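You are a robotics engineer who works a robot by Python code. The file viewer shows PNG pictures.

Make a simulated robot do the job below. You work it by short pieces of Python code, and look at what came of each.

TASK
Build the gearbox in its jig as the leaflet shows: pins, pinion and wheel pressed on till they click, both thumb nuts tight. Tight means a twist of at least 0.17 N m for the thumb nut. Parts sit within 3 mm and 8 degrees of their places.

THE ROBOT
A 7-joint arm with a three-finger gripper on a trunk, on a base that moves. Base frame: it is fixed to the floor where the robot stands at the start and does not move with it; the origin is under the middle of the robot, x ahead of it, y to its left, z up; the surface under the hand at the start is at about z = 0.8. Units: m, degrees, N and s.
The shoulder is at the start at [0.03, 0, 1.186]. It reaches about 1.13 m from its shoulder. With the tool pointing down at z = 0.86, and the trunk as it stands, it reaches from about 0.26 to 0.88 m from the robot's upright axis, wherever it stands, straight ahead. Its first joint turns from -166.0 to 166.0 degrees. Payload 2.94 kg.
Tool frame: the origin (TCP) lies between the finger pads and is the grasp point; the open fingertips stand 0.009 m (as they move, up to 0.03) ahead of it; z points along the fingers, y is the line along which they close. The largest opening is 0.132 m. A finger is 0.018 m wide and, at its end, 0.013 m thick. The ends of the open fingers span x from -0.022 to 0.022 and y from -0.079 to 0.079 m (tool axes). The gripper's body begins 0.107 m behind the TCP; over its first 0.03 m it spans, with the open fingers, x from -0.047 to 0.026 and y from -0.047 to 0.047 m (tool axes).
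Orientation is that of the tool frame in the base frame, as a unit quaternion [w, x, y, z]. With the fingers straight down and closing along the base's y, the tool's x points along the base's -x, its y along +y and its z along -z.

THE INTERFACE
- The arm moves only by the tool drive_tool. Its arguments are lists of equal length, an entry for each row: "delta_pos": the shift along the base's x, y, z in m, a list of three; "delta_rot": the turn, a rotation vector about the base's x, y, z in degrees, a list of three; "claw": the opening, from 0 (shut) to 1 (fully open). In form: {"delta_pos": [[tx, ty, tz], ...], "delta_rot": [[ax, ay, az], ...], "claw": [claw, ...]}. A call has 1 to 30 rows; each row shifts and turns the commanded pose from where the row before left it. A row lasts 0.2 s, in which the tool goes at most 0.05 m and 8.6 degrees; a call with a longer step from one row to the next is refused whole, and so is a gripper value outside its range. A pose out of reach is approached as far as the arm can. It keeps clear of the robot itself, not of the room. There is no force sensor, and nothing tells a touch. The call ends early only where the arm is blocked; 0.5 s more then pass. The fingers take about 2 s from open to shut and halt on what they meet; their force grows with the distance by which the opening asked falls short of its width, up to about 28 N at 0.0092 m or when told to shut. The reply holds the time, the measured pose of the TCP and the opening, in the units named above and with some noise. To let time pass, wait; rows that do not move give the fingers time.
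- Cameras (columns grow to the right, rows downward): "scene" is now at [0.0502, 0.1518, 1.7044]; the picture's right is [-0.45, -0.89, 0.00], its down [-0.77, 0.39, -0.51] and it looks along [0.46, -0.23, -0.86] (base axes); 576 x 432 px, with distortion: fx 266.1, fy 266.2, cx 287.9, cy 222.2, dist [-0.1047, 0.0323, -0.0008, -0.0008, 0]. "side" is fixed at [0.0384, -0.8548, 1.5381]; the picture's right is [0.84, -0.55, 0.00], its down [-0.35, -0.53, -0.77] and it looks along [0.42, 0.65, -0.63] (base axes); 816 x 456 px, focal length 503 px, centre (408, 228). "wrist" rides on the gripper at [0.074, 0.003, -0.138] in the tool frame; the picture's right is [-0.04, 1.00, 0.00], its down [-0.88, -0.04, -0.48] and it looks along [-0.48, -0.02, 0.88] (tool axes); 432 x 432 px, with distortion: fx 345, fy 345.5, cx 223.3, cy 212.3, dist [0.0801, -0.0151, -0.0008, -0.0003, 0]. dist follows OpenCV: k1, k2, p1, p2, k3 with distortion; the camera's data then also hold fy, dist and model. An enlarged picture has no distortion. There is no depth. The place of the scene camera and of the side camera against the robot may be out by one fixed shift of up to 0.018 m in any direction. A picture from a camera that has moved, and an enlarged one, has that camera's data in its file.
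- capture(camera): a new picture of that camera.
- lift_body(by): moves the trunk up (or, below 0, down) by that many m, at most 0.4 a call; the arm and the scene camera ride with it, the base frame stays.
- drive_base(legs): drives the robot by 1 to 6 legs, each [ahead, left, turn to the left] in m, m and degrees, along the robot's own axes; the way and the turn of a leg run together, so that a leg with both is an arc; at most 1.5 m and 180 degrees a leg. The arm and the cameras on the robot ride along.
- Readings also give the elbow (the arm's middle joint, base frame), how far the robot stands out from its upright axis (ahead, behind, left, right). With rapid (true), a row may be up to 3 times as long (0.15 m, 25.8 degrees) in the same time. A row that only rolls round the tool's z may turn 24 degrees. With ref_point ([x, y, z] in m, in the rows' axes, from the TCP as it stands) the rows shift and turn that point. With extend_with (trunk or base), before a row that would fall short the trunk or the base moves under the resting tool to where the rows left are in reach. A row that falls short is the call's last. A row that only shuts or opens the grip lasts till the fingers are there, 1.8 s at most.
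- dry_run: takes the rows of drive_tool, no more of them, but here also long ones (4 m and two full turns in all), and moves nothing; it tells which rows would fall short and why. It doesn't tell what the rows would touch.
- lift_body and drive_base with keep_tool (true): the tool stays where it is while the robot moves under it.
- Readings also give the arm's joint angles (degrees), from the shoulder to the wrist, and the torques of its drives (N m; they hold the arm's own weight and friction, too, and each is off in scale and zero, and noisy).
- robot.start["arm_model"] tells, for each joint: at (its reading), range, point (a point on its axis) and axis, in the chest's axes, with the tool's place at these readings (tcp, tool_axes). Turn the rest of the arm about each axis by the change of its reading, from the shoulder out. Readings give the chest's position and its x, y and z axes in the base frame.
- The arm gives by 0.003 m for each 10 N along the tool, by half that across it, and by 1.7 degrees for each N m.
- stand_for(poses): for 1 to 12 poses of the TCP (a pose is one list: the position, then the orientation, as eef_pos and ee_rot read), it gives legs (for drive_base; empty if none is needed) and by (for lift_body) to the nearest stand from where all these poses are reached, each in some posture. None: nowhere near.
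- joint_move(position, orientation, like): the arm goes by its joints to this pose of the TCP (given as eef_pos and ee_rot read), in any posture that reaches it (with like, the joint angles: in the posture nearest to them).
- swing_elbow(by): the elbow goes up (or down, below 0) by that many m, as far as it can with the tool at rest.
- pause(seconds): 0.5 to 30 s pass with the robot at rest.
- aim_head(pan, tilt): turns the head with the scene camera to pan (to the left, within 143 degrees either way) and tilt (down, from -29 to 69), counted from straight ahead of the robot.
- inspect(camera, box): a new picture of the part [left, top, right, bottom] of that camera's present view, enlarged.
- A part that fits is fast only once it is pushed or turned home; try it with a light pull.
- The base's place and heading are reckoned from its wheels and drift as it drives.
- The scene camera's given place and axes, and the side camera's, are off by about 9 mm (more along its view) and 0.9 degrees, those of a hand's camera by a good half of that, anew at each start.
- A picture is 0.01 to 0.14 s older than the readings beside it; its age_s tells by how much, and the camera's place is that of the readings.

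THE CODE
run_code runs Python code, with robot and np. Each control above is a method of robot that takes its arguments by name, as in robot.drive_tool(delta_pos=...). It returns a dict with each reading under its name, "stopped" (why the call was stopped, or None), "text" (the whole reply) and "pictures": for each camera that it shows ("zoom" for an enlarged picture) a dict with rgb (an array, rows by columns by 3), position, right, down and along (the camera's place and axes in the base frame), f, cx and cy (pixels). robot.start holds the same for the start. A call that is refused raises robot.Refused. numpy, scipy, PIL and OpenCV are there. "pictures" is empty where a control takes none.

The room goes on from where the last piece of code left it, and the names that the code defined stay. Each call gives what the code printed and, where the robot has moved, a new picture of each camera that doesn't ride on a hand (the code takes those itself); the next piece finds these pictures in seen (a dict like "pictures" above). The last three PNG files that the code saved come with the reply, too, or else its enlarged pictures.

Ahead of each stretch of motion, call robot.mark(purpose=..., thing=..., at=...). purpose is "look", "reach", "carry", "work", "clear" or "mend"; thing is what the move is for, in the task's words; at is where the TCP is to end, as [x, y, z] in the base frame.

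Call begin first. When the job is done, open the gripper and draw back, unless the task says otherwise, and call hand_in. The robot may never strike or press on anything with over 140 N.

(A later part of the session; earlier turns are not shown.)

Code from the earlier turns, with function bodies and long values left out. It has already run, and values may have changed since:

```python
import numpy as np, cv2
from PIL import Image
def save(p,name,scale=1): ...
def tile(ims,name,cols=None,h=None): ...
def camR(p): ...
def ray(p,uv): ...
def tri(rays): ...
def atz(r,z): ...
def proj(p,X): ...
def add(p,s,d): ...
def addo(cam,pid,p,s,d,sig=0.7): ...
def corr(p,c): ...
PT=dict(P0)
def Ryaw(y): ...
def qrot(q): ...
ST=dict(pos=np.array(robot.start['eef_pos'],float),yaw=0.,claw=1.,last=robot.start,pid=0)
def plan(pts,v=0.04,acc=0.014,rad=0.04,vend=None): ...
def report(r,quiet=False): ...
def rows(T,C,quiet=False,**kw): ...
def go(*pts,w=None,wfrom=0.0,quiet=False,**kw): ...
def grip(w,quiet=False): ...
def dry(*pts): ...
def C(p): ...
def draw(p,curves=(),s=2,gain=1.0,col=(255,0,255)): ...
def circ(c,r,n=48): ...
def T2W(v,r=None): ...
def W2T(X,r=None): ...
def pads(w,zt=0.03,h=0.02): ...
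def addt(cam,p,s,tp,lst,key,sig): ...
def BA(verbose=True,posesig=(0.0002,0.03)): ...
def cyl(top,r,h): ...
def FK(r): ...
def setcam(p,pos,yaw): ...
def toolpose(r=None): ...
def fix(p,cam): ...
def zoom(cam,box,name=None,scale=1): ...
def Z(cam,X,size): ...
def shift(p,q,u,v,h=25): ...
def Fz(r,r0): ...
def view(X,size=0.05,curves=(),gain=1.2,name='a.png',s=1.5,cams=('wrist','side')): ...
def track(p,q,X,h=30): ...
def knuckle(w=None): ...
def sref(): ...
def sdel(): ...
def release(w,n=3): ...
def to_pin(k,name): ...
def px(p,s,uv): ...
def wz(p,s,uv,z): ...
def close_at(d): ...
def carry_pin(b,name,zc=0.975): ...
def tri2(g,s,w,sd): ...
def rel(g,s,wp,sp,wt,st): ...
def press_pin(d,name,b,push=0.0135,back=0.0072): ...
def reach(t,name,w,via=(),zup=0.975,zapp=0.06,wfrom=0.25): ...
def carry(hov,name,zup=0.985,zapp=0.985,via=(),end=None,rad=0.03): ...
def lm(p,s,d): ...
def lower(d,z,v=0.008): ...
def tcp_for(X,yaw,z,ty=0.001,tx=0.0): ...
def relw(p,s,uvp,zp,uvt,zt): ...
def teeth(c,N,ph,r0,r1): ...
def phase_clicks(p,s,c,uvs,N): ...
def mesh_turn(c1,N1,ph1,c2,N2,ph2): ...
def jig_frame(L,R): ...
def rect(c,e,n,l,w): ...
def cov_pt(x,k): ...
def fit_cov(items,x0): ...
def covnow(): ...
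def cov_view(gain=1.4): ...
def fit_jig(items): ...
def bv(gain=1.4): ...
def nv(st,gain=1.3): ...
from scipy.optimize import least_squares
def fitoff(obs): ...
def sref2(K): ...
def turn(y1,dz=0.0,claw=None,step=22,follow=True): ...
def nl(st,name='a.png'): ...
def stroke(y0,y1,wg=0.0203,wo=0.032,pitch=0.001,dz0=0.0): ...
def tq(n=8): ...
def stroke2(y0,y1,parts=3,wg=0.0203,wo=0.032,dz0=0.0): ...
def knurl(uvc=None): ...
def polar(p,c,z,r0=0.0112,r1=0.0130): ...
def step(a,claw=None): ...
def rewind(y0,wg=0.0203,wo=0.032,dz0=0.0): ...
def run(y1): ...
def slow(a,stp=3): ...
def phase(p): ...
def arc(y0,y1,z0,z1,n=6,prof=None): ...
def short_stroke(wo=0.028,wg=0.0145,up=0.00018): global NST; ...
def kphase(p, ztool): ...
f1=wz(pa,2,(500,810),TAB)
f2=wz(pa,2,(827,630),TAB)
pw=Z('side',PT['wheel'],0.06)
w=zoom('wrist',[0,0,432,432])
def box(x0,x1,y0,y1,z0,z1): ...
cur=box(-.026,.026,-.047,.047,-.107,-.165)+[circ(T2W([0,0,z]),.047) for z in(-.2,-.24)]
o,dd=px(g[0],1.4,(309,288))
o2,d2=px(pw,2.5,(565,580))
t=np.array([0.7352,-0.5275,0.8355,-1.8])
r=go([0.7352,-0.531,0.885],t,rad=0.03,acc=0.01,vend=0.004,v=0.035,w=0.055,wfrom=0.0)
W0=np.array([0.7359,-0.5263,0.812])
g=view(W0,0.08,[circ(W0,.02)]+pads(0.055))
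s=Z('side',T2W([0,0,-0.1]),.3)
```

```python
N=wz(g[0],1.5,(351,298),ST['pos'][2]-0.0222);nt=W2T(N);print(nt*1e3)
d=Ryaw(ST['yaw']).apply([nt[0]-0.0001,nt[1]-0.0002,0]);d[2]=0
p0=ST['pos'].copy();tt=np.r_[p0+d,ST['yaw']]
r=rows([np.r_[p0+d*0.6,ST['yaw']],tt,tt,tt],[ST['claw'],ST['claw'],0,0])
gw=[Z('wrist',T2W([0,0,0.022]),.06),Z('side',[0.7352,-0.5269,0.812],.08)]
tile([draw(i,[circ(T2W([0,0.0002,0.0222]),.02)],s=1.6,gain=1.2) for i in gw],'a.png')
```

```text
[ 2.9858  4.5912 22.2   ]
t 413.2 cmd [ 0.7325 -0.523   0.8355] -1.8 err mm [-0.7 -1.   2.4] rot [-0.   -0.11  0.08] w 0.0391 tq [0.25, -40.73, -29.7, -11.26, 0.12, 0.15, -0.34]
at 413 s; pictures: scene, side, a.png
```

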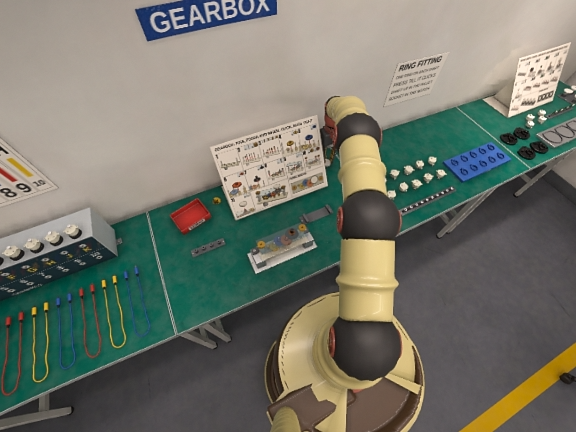

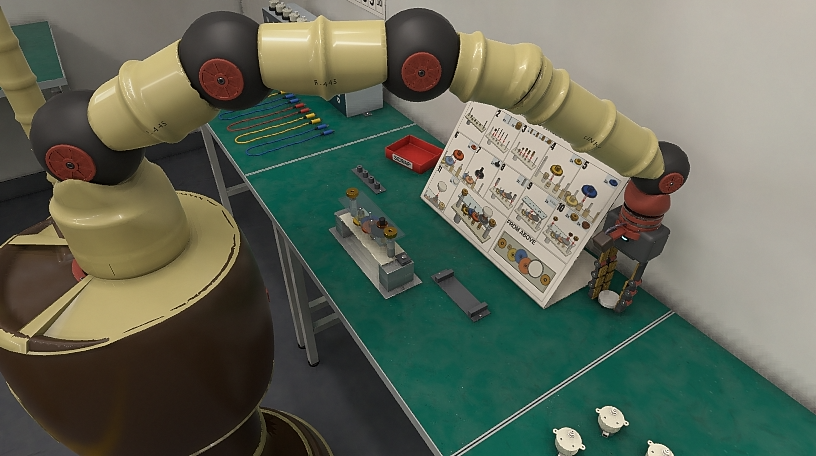

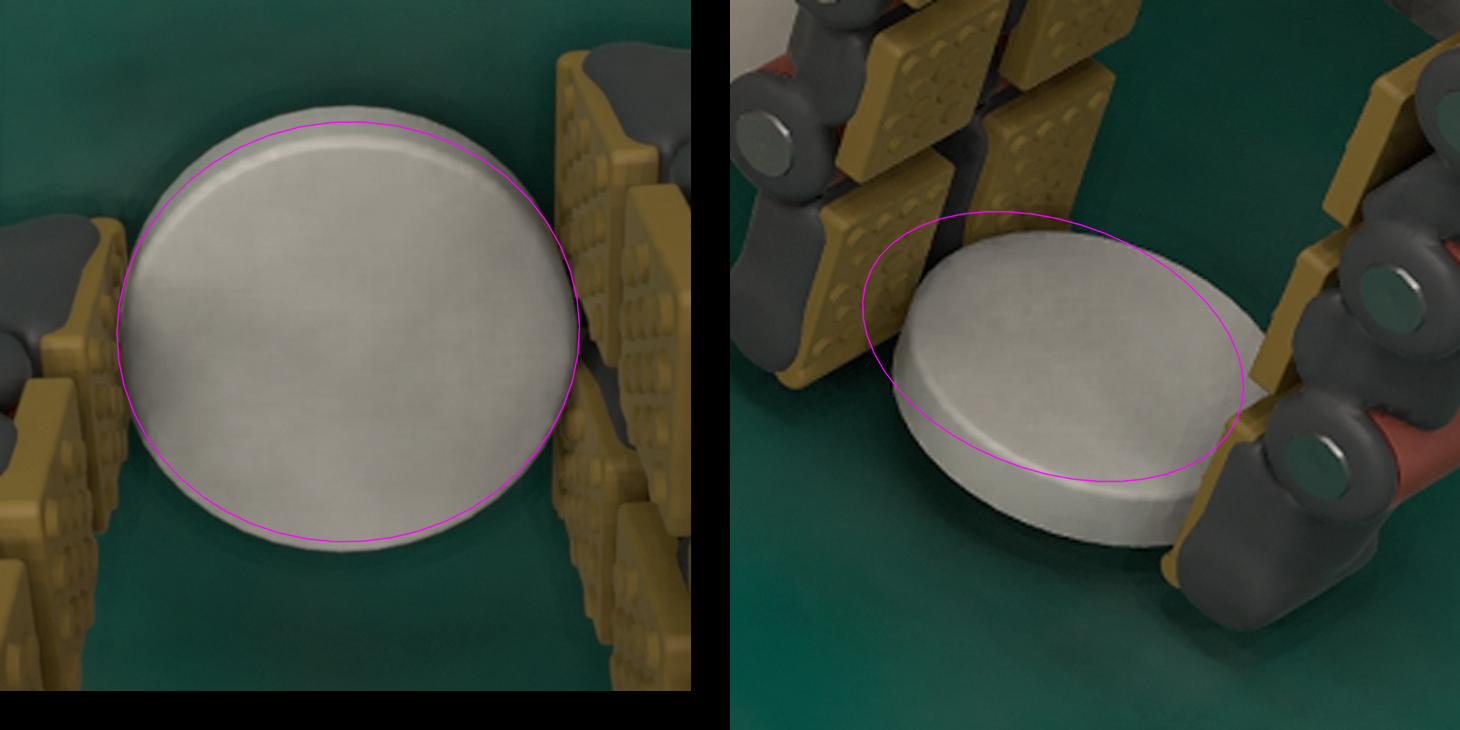

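```python
WT=np.array([-0.0006,0.0002,0.0222]);p0=ST['pos'].copy()
hov=tcp_for([0.4372,-0.1962],55,1.003,ty=WT[1],tx=WT[0])
robot.mark(purpose='carry',thing='wheel',at=[hov[0],hov[1],0.947])
r=go([p0[0],p0[1]-0.004,0.875],[0.60,-0.535,0.95,-1.8],[hov[0]+0.01,hov[1]-0.02,1.015,55],hov,rad=0.05,acc=0.01,vend=0.005)
PT['nA']=np.array([0.4356,-0.0807,0.9143]);PT['nB']=np.array([0.4323,-0.2331,0.9143])
def wv():
    cur=[circ(T2W(WT),.02),circ(PT['bs'],.006),PT['nA'],PT['nB'],PT['t1'],PT['t2'],PT['t3']]
    g=[Z('wrist',PT['bs']+[0,0,0.005],.05),Z('wrist',T2W(WT),.05),Z('wrist',PT['nB'],.03),Z('wrist',PT['nA'],.03)]
    tile([draw(i,cur,s=1.5,gain=1.4) for i in g],'a.png',cols=2)
    s=Z('side',(T2W(WT)+PT['bs'])/2,.11);Image.fromarray(draw(s,cur,s=2.4,gain=1.4)).save('b.png');return g+[s]
g=wv()
```

```text
t 418.1 cmd [ 0.437  -0.1968  1.003 ] 55.0 err mm [-1.5  0.4  2.9] rot [ 0.15 -0.05  0.18] w 0.0391 tq [0.67, -16.08, -22.09, -8.85, 0.14, 0.12, -0.29]
at 418 s; pictures: scene, side, a.png, b.png
```

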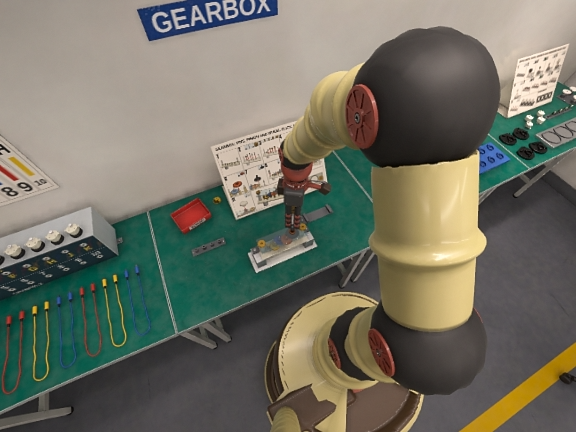

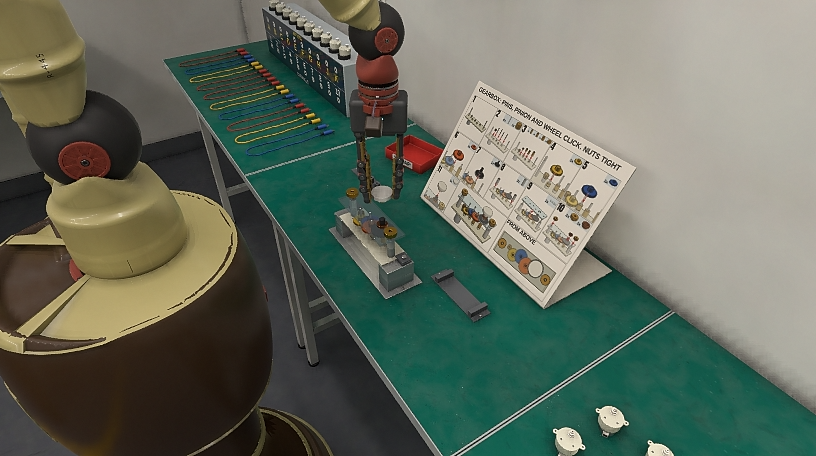

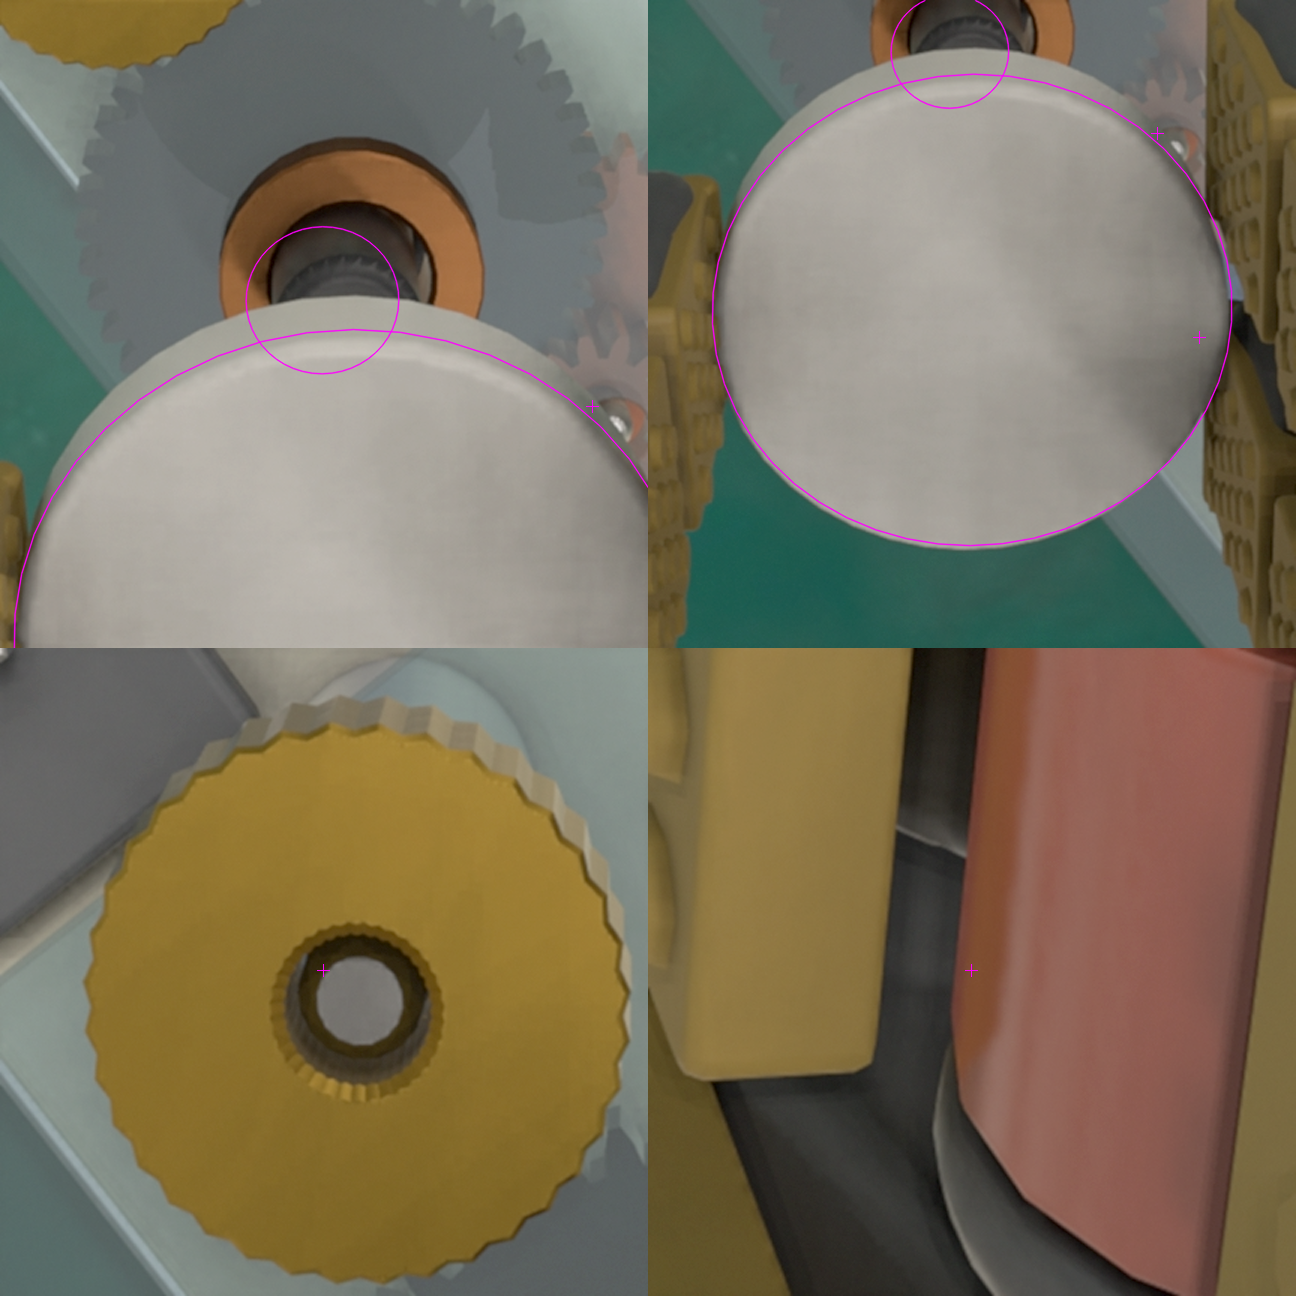

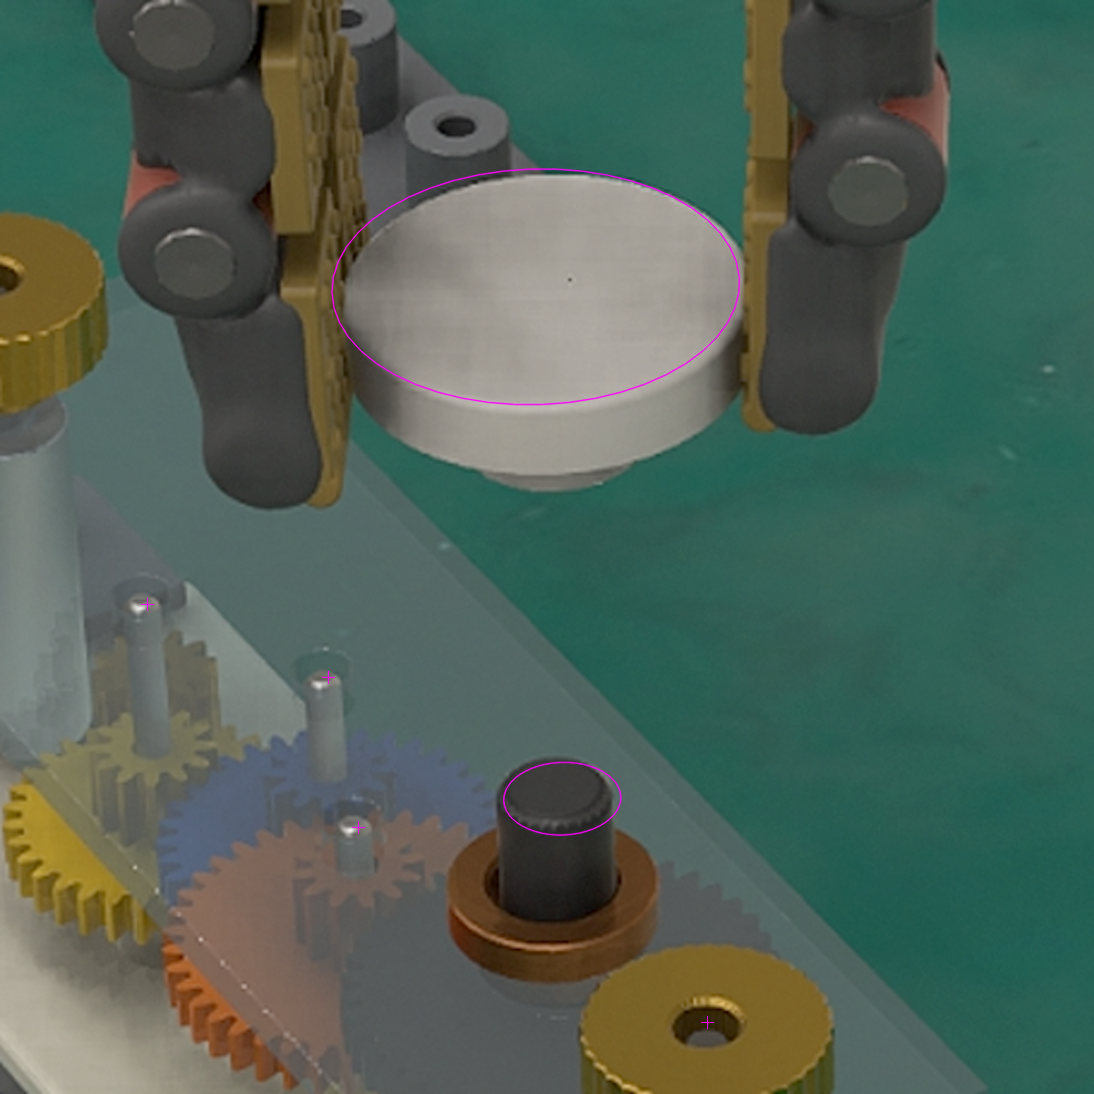

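```python
def mm(p,X,uv,s): 
    q=C(p);return (proj(q,np.array(X))-(np.array(uv)+.5)/s)*((np.array(X)-q['position'])@q['along'])/p['f']*1e3
def res(x):
    e=x[:3]*1e-3;Wt=x[3:6]*1e-3;S=np.r_[PT['bs'][:2]+x[6:8]*1e-3,0.9166]
    return np.r_[mm(g[2],PT['nB']-e,(357,364),1.5),mm(g[0],S-e,(348,331),1.5),mm(g[1],T2W(Wt),(971-648,313),1.5),
                 mm(g[4],T2W(Wt)+e,(547,292),2.4),mm(g[4],S,(554,793),2.4),(x[5]-22.2)*0.2]
s=least_squares(res,np.r_[0,0,0,WT*1e3,0,0]);x=s.x;print(np.round(x,2),np.round(s.fun,2))
e=x[:3]*1e-3;WT=x[3:6]*1e-3;S=np.r_[PT['bs'][:2]+x[6:8]*1e-3,0.9166];D=S-(T2W(WT)+e);print('shaft',S,'shaft-wheel',D*1e3)
# hub length from the lowest point of its rim
Wc=T2W(WT)+e
for L in (0.016,0.018,0.020,0.022):
    print(L,[np.round((proj(C(g[4]),circ(Wc-[0,0,L],rr))*2.4)[:,1].max()) for rr in(0.009,0.010,0.011)])
print([(L,np.round((proj(C(g[4]),circ(Wc-[0,0,L],0.02))*2.4)[:,1].max())) for L in(0.007,0.008,0.009)])
```

```text
[-0.23 -2.54  1.29  0.16  0.16 22.27 -0.16  1.11] [-0.04  0.01  0.08 -0.01 -0.03  0.   -0.03 -0.    0.08 -0.    0.01]
shaft [ 0.4376 -0.1957  0.9166] shaft-wheel [  1.068    3.6507 -65.4166]
0.016 [np.float64(479.0), np.float64(485.0), np.float64(491.0)]
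0.018 [np.float64(495.0), np.float64(501.0), np.float64(507.0)]
0.02 [np.float64(511.0), np.float64(517.0), np.float64(524.0)]
0.022 [np.float64(528.0), np.float64(534.0), np.float64(540.0)]
[(0.007, np.float64(471.0)), (0.008, np.float64(480.0)), (0.009, np.float64(488.0))]
at 418 s; pictures: none, as the robot has not moved
```

```python
p0=ST['pos'].copy();t=p0+np.array([D[0],D[1],-0.045])
r=go([t[0],t[1],p0[2]-0.015],t,v=0.02,acc=0.008,rad=0.008,vend=0.004);rfree=r
cur=[circ(T2W(WT),.02),PT['nB']-e,PT['t3']-e]
g=[Z('wrist',T2W(WT),.05),Z('wrist',PT['nB']-e,.03),Z('side',S+[0,0,0.008],.06)]
tile([draw(g[0],cur,s=1.5,gain=1.4),draw(g[1],cur,s=1.5,gain=1.4)],'a.png')
Wc=T2W(WT)+e
Image.fromarray(draw(g[2],[circ(Wc,.02),circ(Wc-[0,0,.0163],.0105),circ(S,.006)],s=2.4,gain=1.4)).save('b.png')
```

```text
t 419.6 cmd [ 0.4381 -0.1932  0.958 ] 55.0 err mm [-0.9 -1.4  2.8] rot [ 0.15 -0.05  0.18] w 0.0391 tq [-0.3, -18.52, -22.12, -7.55, 0.04, 0.12, -0.32]
at 420 s; pictures: scene, side, a.png, b.png
```

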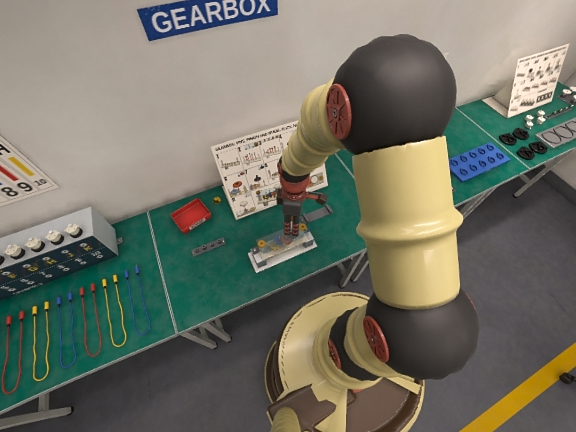

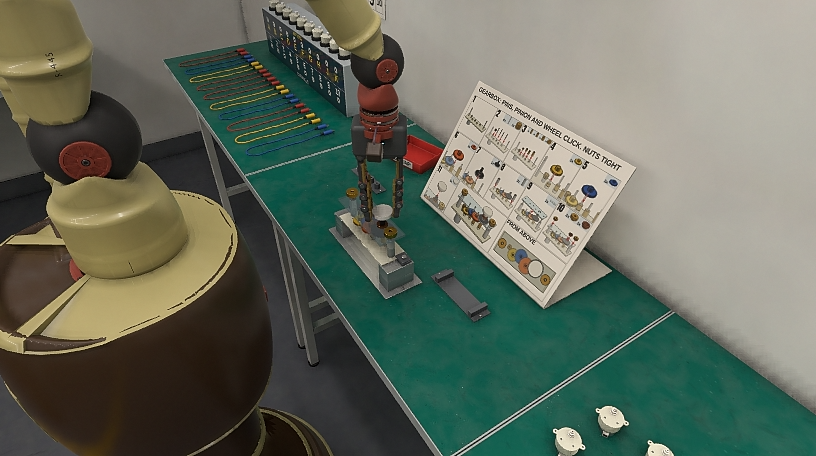

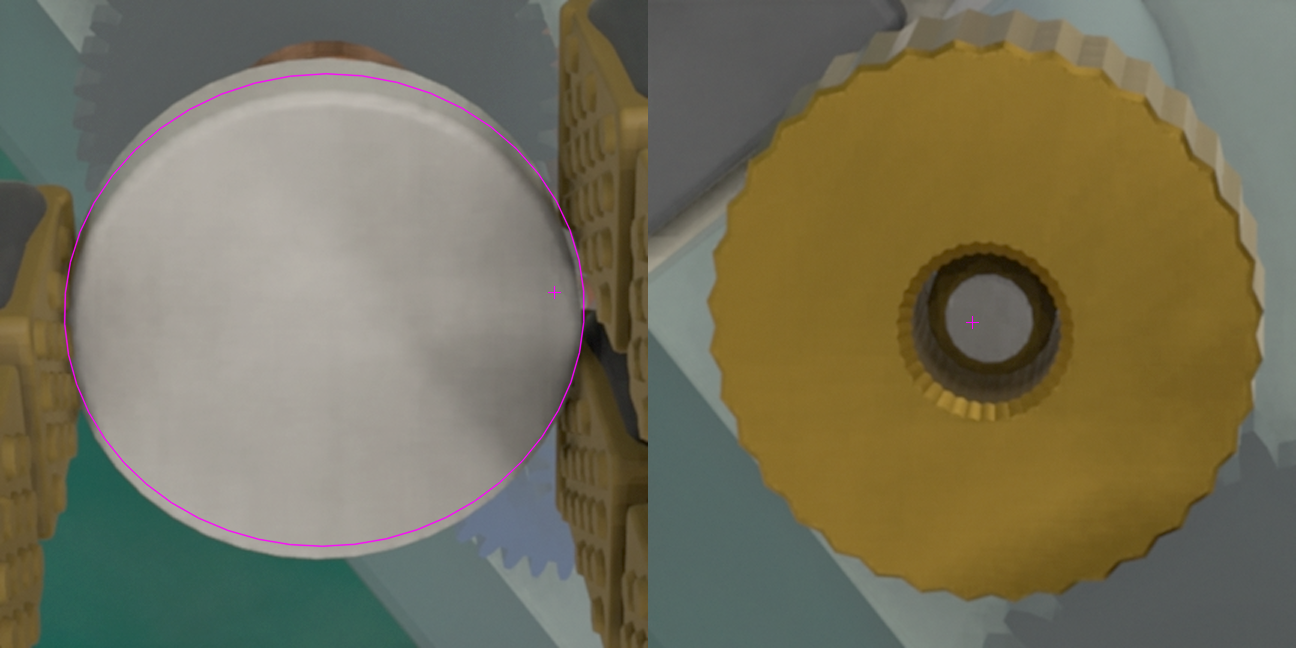

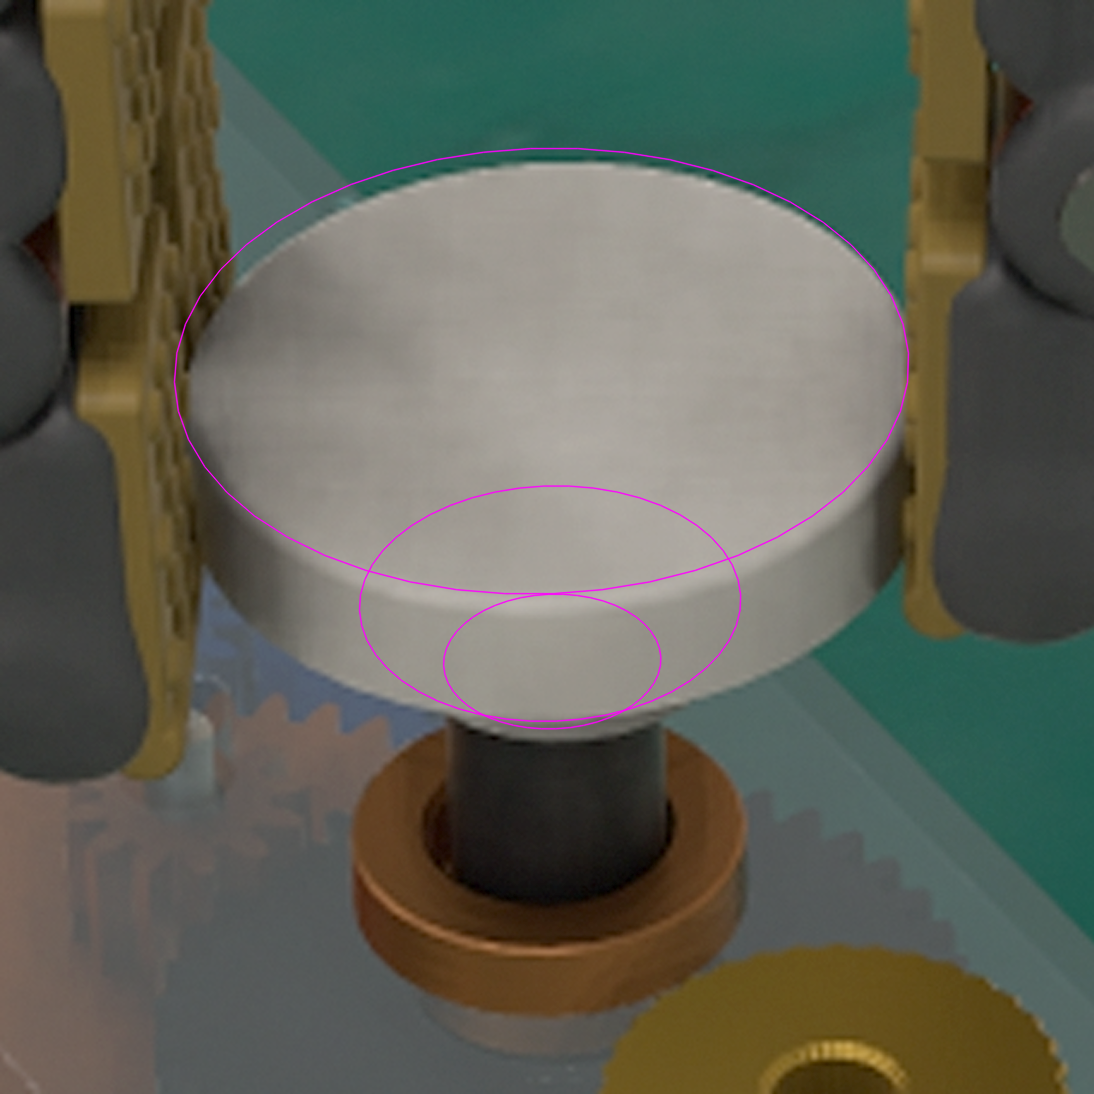

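```python
def ext(p,c,rr,s):
    u=proj(C(p),circ(c,rr,180))*s-.5;k=((np.array(c)-C(p)['position'])@C(p)['along'])/p['f']*1e3/s
    return np.array([u[:,0].min(),u[:,0].max(),u[:,1].min(),u[:,1].max()]),k
def res2(x):
    e=x[:3]*1e-3;Wt=x[3:6]*1e-3;th=x[6]*1e-3;R_=x[7]*1e-3
    top=T2W(Wt)-[0,0,0.0005];bot=T2W(Wt)-[0,0,th]
    a,k=ext(g[0],top,R_-0.0001,1.5);b,k2=ext(g[0],bot,R_,1.5);c,k3=ext(g[2],top+e,R_-0.0001,2.4);d,k4=ext(g[2],bot+e,R_,2.4)
    return np.r_[(a[0]-67)*k,(a[1]-582)*k,(a[3]-559)*k,(b[2]-58)*k2,(c[0]-189)*k3,(c[1]-909)*k3,(c[2]-162)*k3,(d[3]-722)*k4,
                 mm(g[1],PT['nB']-e,(337,331),1.5),(x[5]-22.2)*0.1,(x[6]-8)*0.1,(x[7]-20)*0.3]
s=least_squares(res2,np.r_[e*1e3,WT*1e3,8,20]);x=s.x;print(np.round(x,2),np.round(s.fun,2))
e=x[:3]*1e-3;WT=x[3:6]*1e-3;D=S-(T2W(WT)+e);print('shaft-wheel',D*1e3,'sideways in side picture',D@C(g[2])['right']*1e3)
```

```text
[ 0.2  -2.87 -0.8  -1.09  0.27 21.37  8.68 19.84] [ 0.21  0.02 -0.02 -0.04  0.02  0.21 -0.02 -0.02 -0.23  0.05 -0.08  0.07 -0.05]
shaft-wheel [ -1.0547  -0.7621 -19.2232] sideways in side picture -0.5359381172388347
at 420 s; pictures: none, as the robot has not moved
```

```python
for dz in (e[2]-0.001,e[2],e[2]+0.001):
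    E=wz(g[0],1.5,(328,41),0.900-dz);print(dz,'bush centre in tool x,y',np.round((W2T(E)[:2]-[0.011,0])*1e3,2),'wheel',np.round(WT[:2]*1e3,2))
print('shaft by first fit, in tool',np.round(W2T(S-e)*1e3,2))
```

```text
-0.0018030327272626026 bush centre in tool x,y [0.5  1.68] wheel [-1.09  0.27]
-0.0008030327272626025 bush centre in tool x,y [0.18 1.69] wheel [-1.09  0.27]
0.00019696727273739749 bush centre in tool x,y [-0.15  1.7 ] wheel [-1.09  0.27]
shaft by first fit, in tool [ 0.14  0.69 40.6 ]
at 420 s; pictures: none, as the robot has not moved
```

```python
d=Ryaw(55).apply([0.00124,0.00025,0]);p0=ST['pos'].copy();t=p0+d
robot.mark(purpose='work',thing='wheel',at=[t[0],t[1],0.944])
def wtop():
    s=Z('side',S+[0,0,0.004],.06);im=s['rgb'].astype(float).mean(2)
    u=proj(C(s),S+[0,0,0.012]);c=int(u[0]);col=cv2.GaussianBlur(im[:,c-15:c+15].mean(1)[:,None],(1,0),1.0)[:,0]
    gr=np.gradient(col);y=int(np.argmax(gr[:230]));y=y+0.5*(gr[y-1]-gr[y+1])/(gr[y-1]-2*gr[y]+gr[y+1])+0.5
    zs=np.linspace(0.91,0.945,71);ys=[proj(C(s),circ([S[0],S[1],z-0.0005],0.0198,90))[:,1].min() for z in zs]
    return float(np.interp(-y,-np.array(ys),zs)),s
print('top',wtop()[0])
r=go([t[0],t[1],p0[2]-0.0012],[t[0],t[1],0.9515],v=0.003,acc=0.002,rad=0.001,vend=0.002);zt,s=wtop();print('F',Fz(r,rfree),'top',zt)
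tile([draw(s,[],s=1.6,gain=1.4),draw(Z('wrist',T2W(WT),.05),[circ(T2W(WT),.02)],s=1.6,gain=1.4)],'a.png')
```

```text
top 0.9366112145409092
t 420.7 cmd [ 0.4372 -0.194   0.9515] 55.0 err mm [-1.9 -0.2  3.4] rot [ 0.15 -0.05  0.18] w 0.0391 tq [-0.57, -18.0, -22.22, -7.17, 0.07, 0.12, -0.3] 
F [-0.1 -0.5  0.7] top 0.9297658914960785
at 421 s; pictures: scene, side, a.png
```

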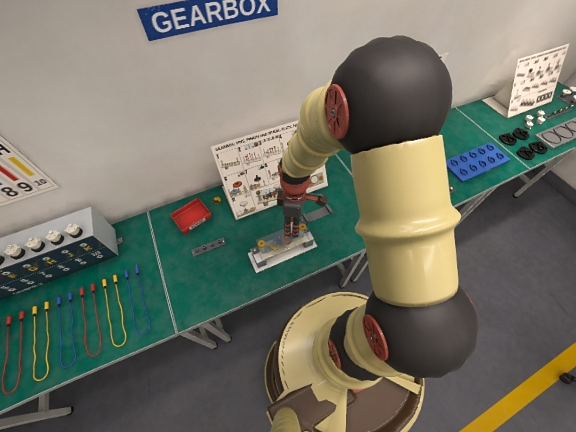

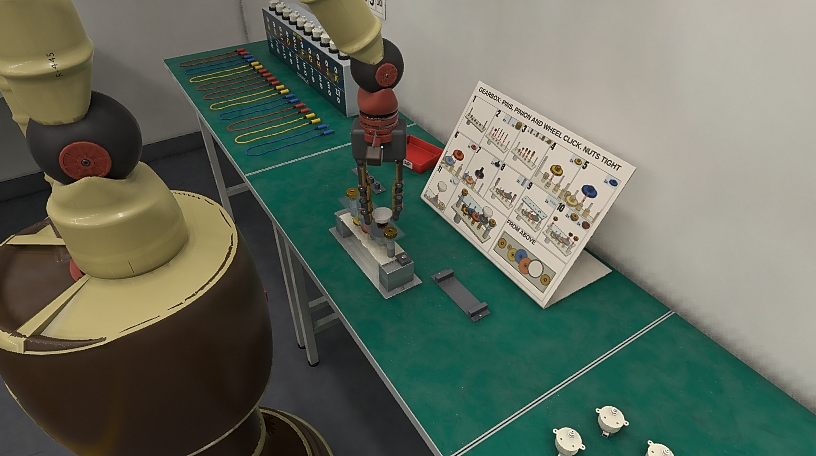

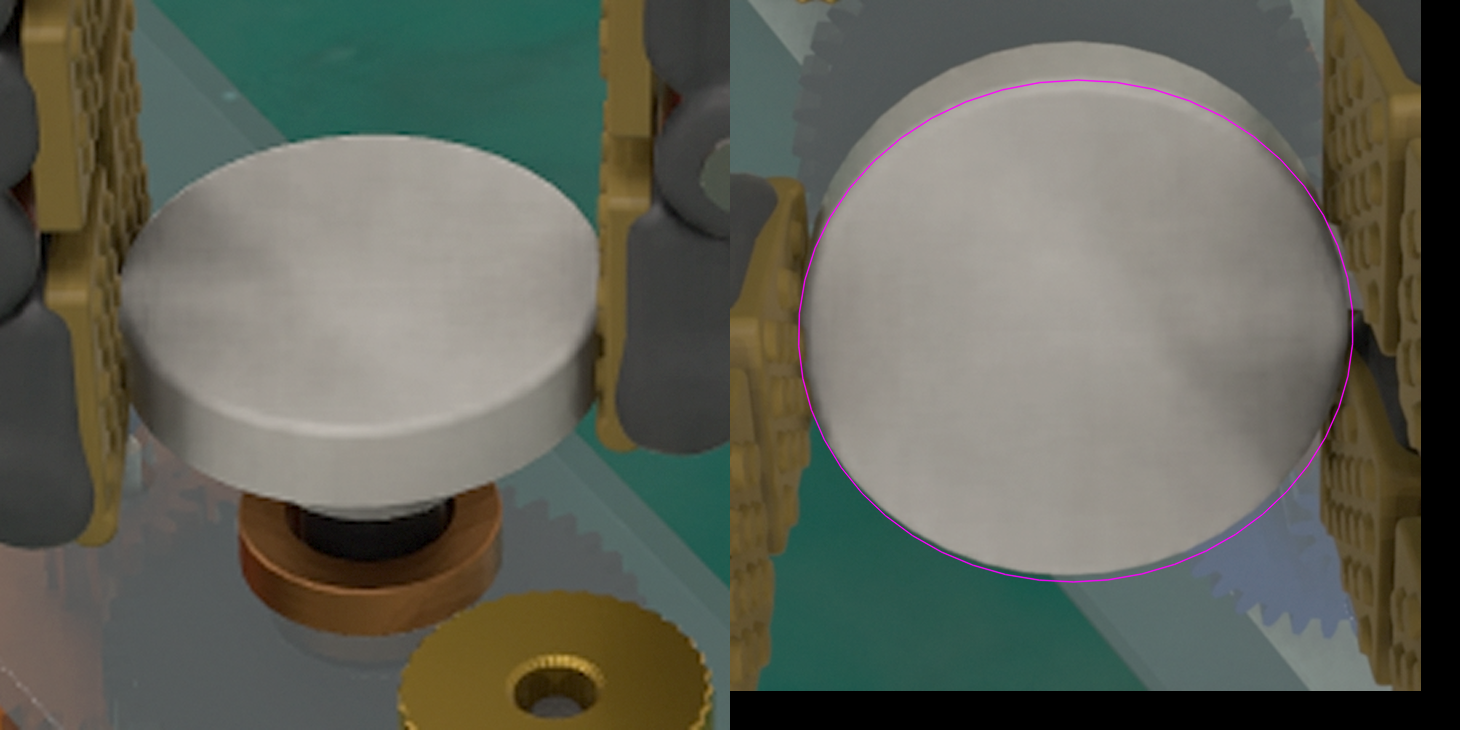

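```python
ims=[]
for i in range(5):
    p0=ST['pos'].copy()
    F=Fz(ST['last'],rfree)[2]
    dz=0.004 if F<3 else min(0.004,(16-F)*0.00033)
    r=go([p0[0],p0[1],p0[2]-dz],v=0.003,acc=0.003,vend=0.003);zt,s=wtop();F=Fz(r,rfree);print('F',F,'top',round(zt,4));ims.append(draw(s,[],s=1.2,gain=1.4))
    if F[2]>12.5 or np.hypot(F[0],F[1])>7: break
ims.append(draw(Z('wrist',T2W(WT),.05),[circ(T2W(WT),.02)],s=1.2,gain=1.4))
tile(ims,'a.png',cols=3)
```

```text
t 421.6 cmd [ 0.4372 -0.194   0.9475] 55.0 err mm [-1.3 -0.3  3.2] rot [0.1  0.05 0.18] w 0.0391 tq [-0.56, -17.48, -21.13, -6.76, 0.03, -0.01, -0.28] 
F [-0.5 -0.3  3.1] top 0.9264
t 422.3 cmd [ 0.4372 -0.194   0.9435] 55.0 err mm [-1.4 -0.2  7.1] rot [ 0.15 -0.05  0.18] w 0.0391 tq [-0.32, -12.98, -17.24, -5.63, 0.17, -0.1, -0.26] 
F [-1.2 -0.3 13. ] top 0.9259
at 422 s; pictures: scene, side, a.png
```

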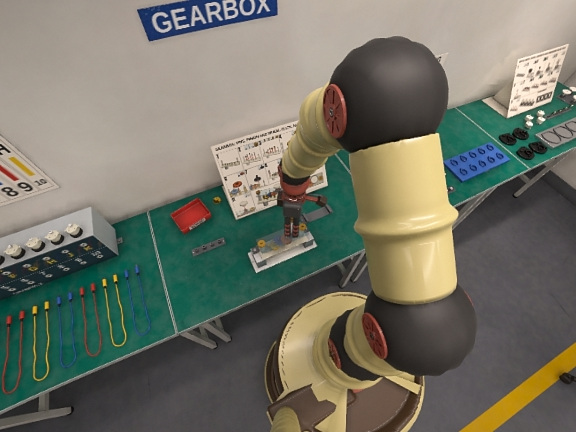

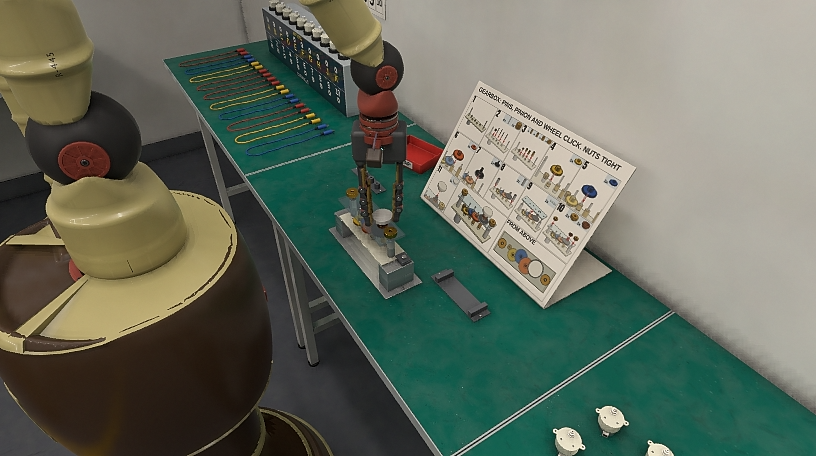

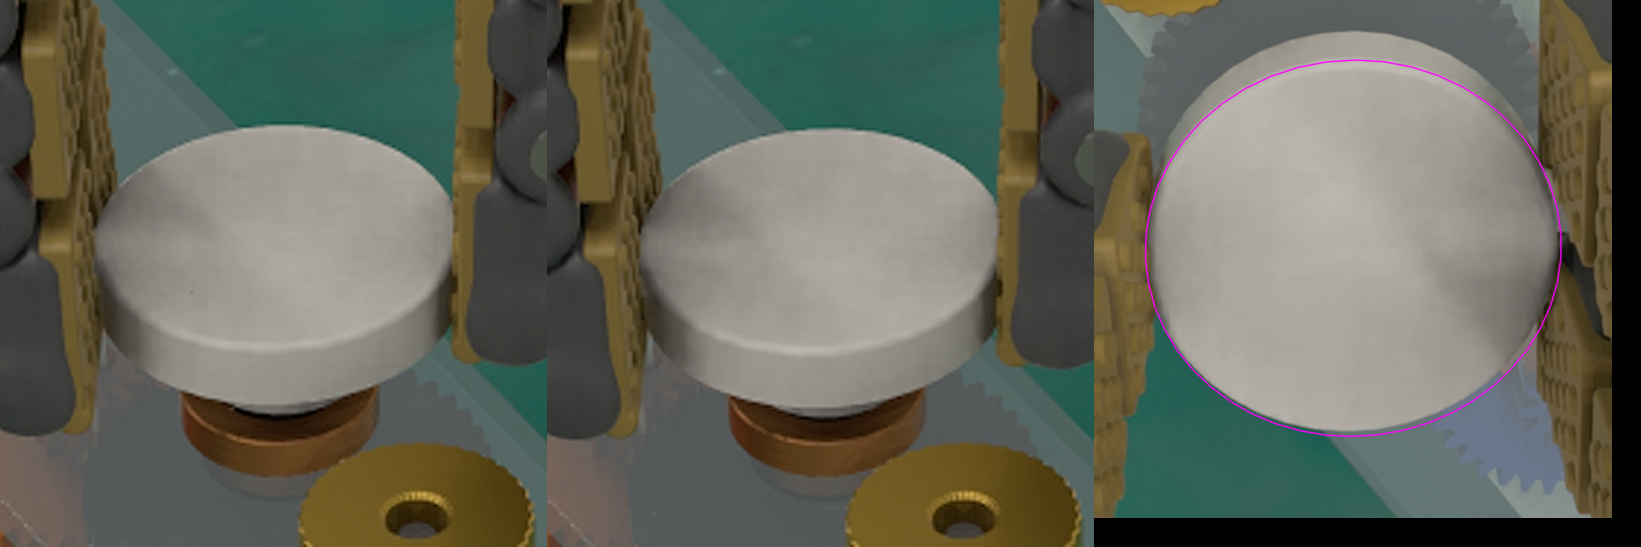

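```python
p0=ST['pos'].copy()
r=go([p0[0],p0[1],p0[2]-0.002],v=0.003,acc=0.003,vend=0.003);zt,s=wtop();F=Fz(r,rfree);print('F',F,'top',round(zt,4))
tile([draw(s,[],s=1.6,gain=1.4),draw(Z('wrist',T2W(WT),.05),[circ(T2W(WT),.02)],s=1.6,gain=1.4)],'a.png')
pl=zoom('side',[470,205,500,235]);Image.fromarray(draw(pl,[],s=2,gain=1.1)).save('b.png')
```

```text
t 422.9 cmd [ 0.4372 -0.194   0.9415] 55.0 err mm [-1.2 -0.3  9.1] rot [0.1  0.05 0.18] w 0.0391 tq [-0.17, -11.74, -15.88, -5.45, 0.21, -0.77, -0.39] 
F [-3.5  0.2 18.3] top 0.9259
at 423 s; pictures: scene, side, a.png, b.png
```

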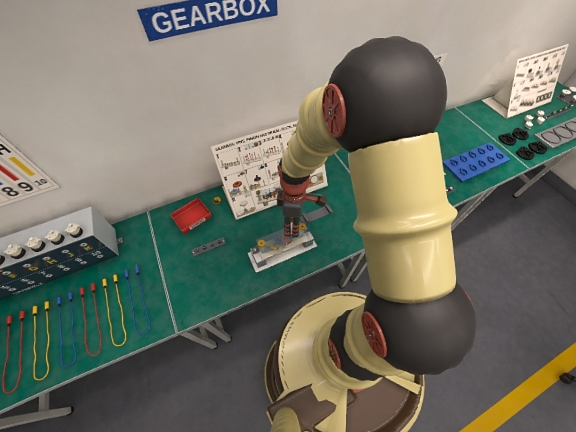

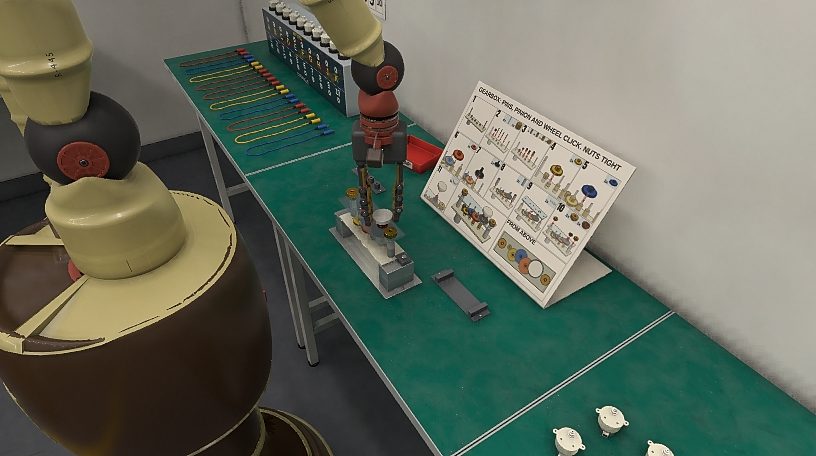

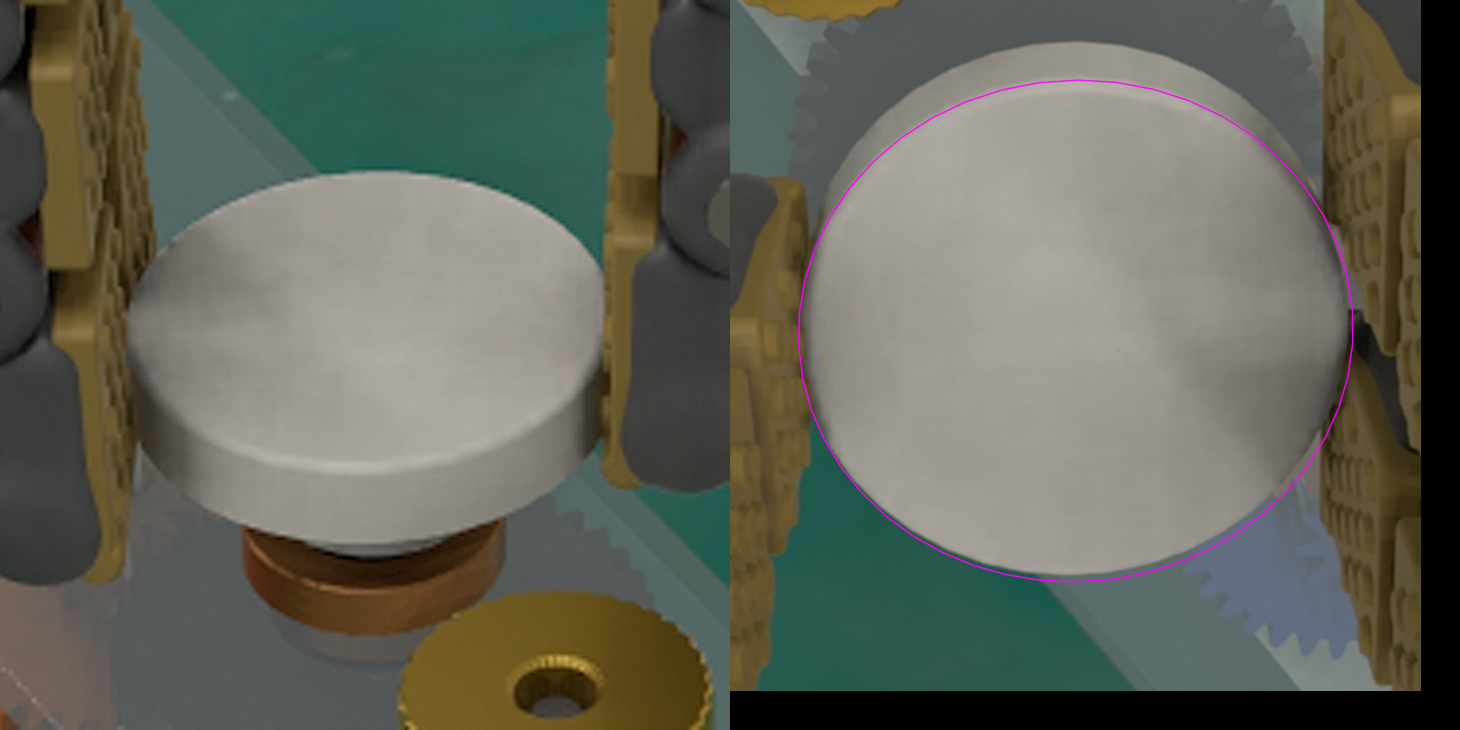

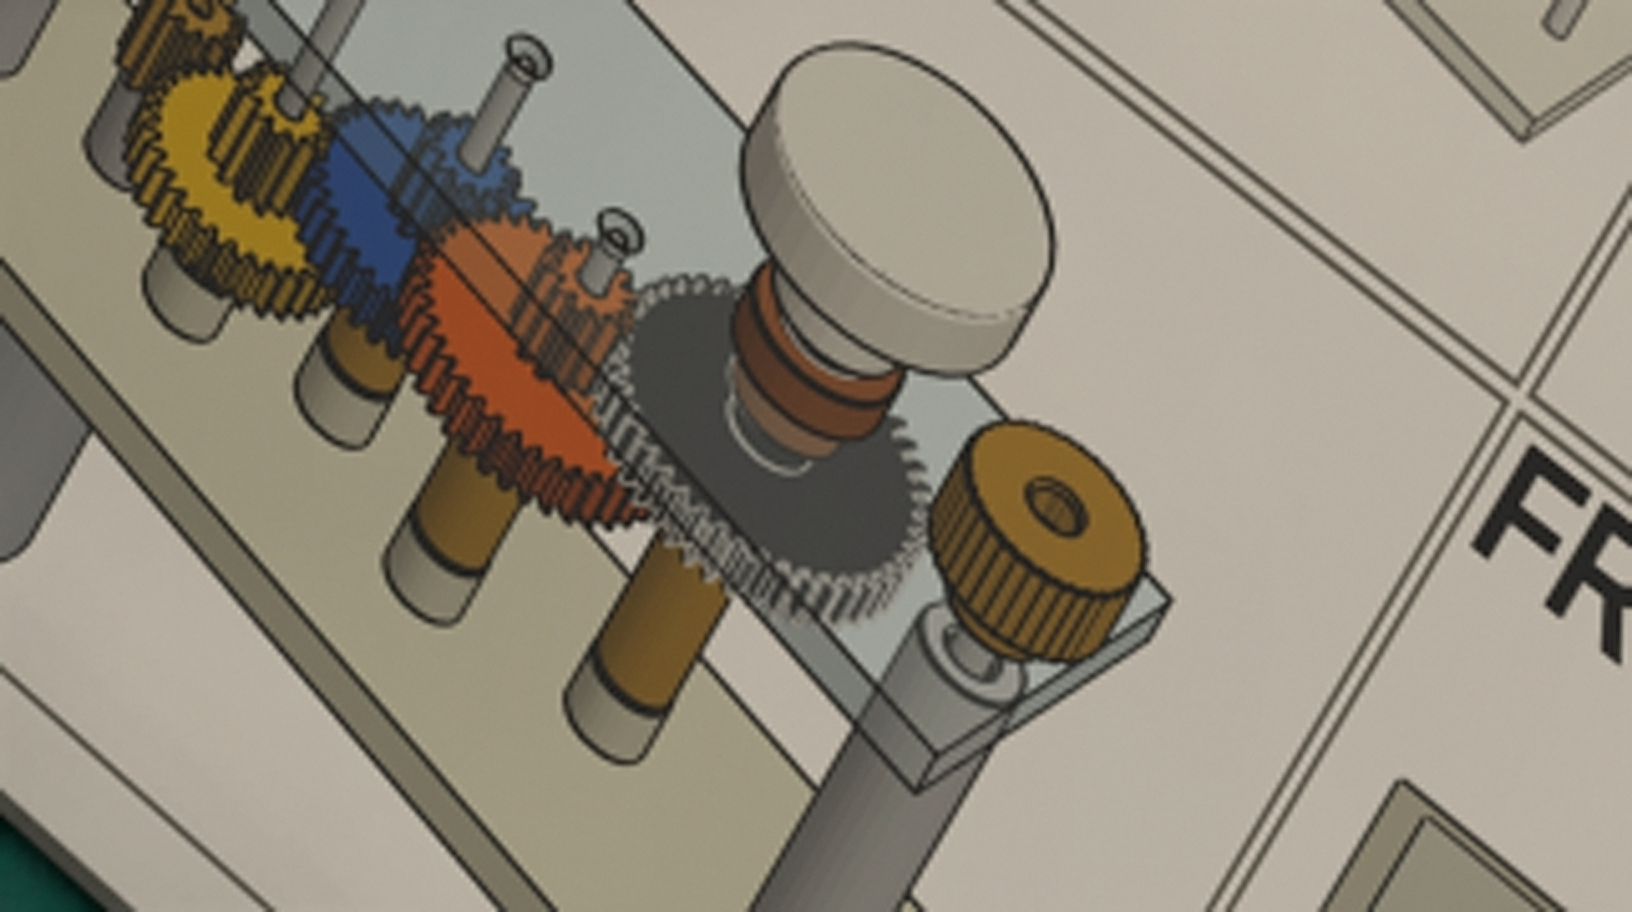

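```python
p0=ST['pos'].copy()
r=go([p0[0]-0.0003,p0[1],p0[2]-0.0025],v=0.003,acc=0.003,vend=0.003);zt,s=wtop();F=Fz(r,rfree);print('F',F,'top',round(zt,4))
tile([draw(s,[],s=1.6,gain=1.4),draw(Z('wrist',T2W(WT),.05),[circ(T2W(WT),.02)],s=1.6,gain=1.4)],'a.png')
sg0=Z('side',S+[0,0,-0.022],.07);Image.fromarray(draw(sg0,[],s=2,gain=1.5)).save('b.png')
```

```text
t 423.6 cmd [ 0.4369 -0.194   0.939 ] 55.0 err mm [-1.1 -0.6 10.2] rot [0.2  0.11 0.18] w 0.0391 tq [-0.29, -9.44, -12.62, -3.65, 0.22, -1.14, -0.3] 
F [-4.6  0.1 26.4] top 0.9261
at 424 s; pictures: scene, side, a.png, b.png
```

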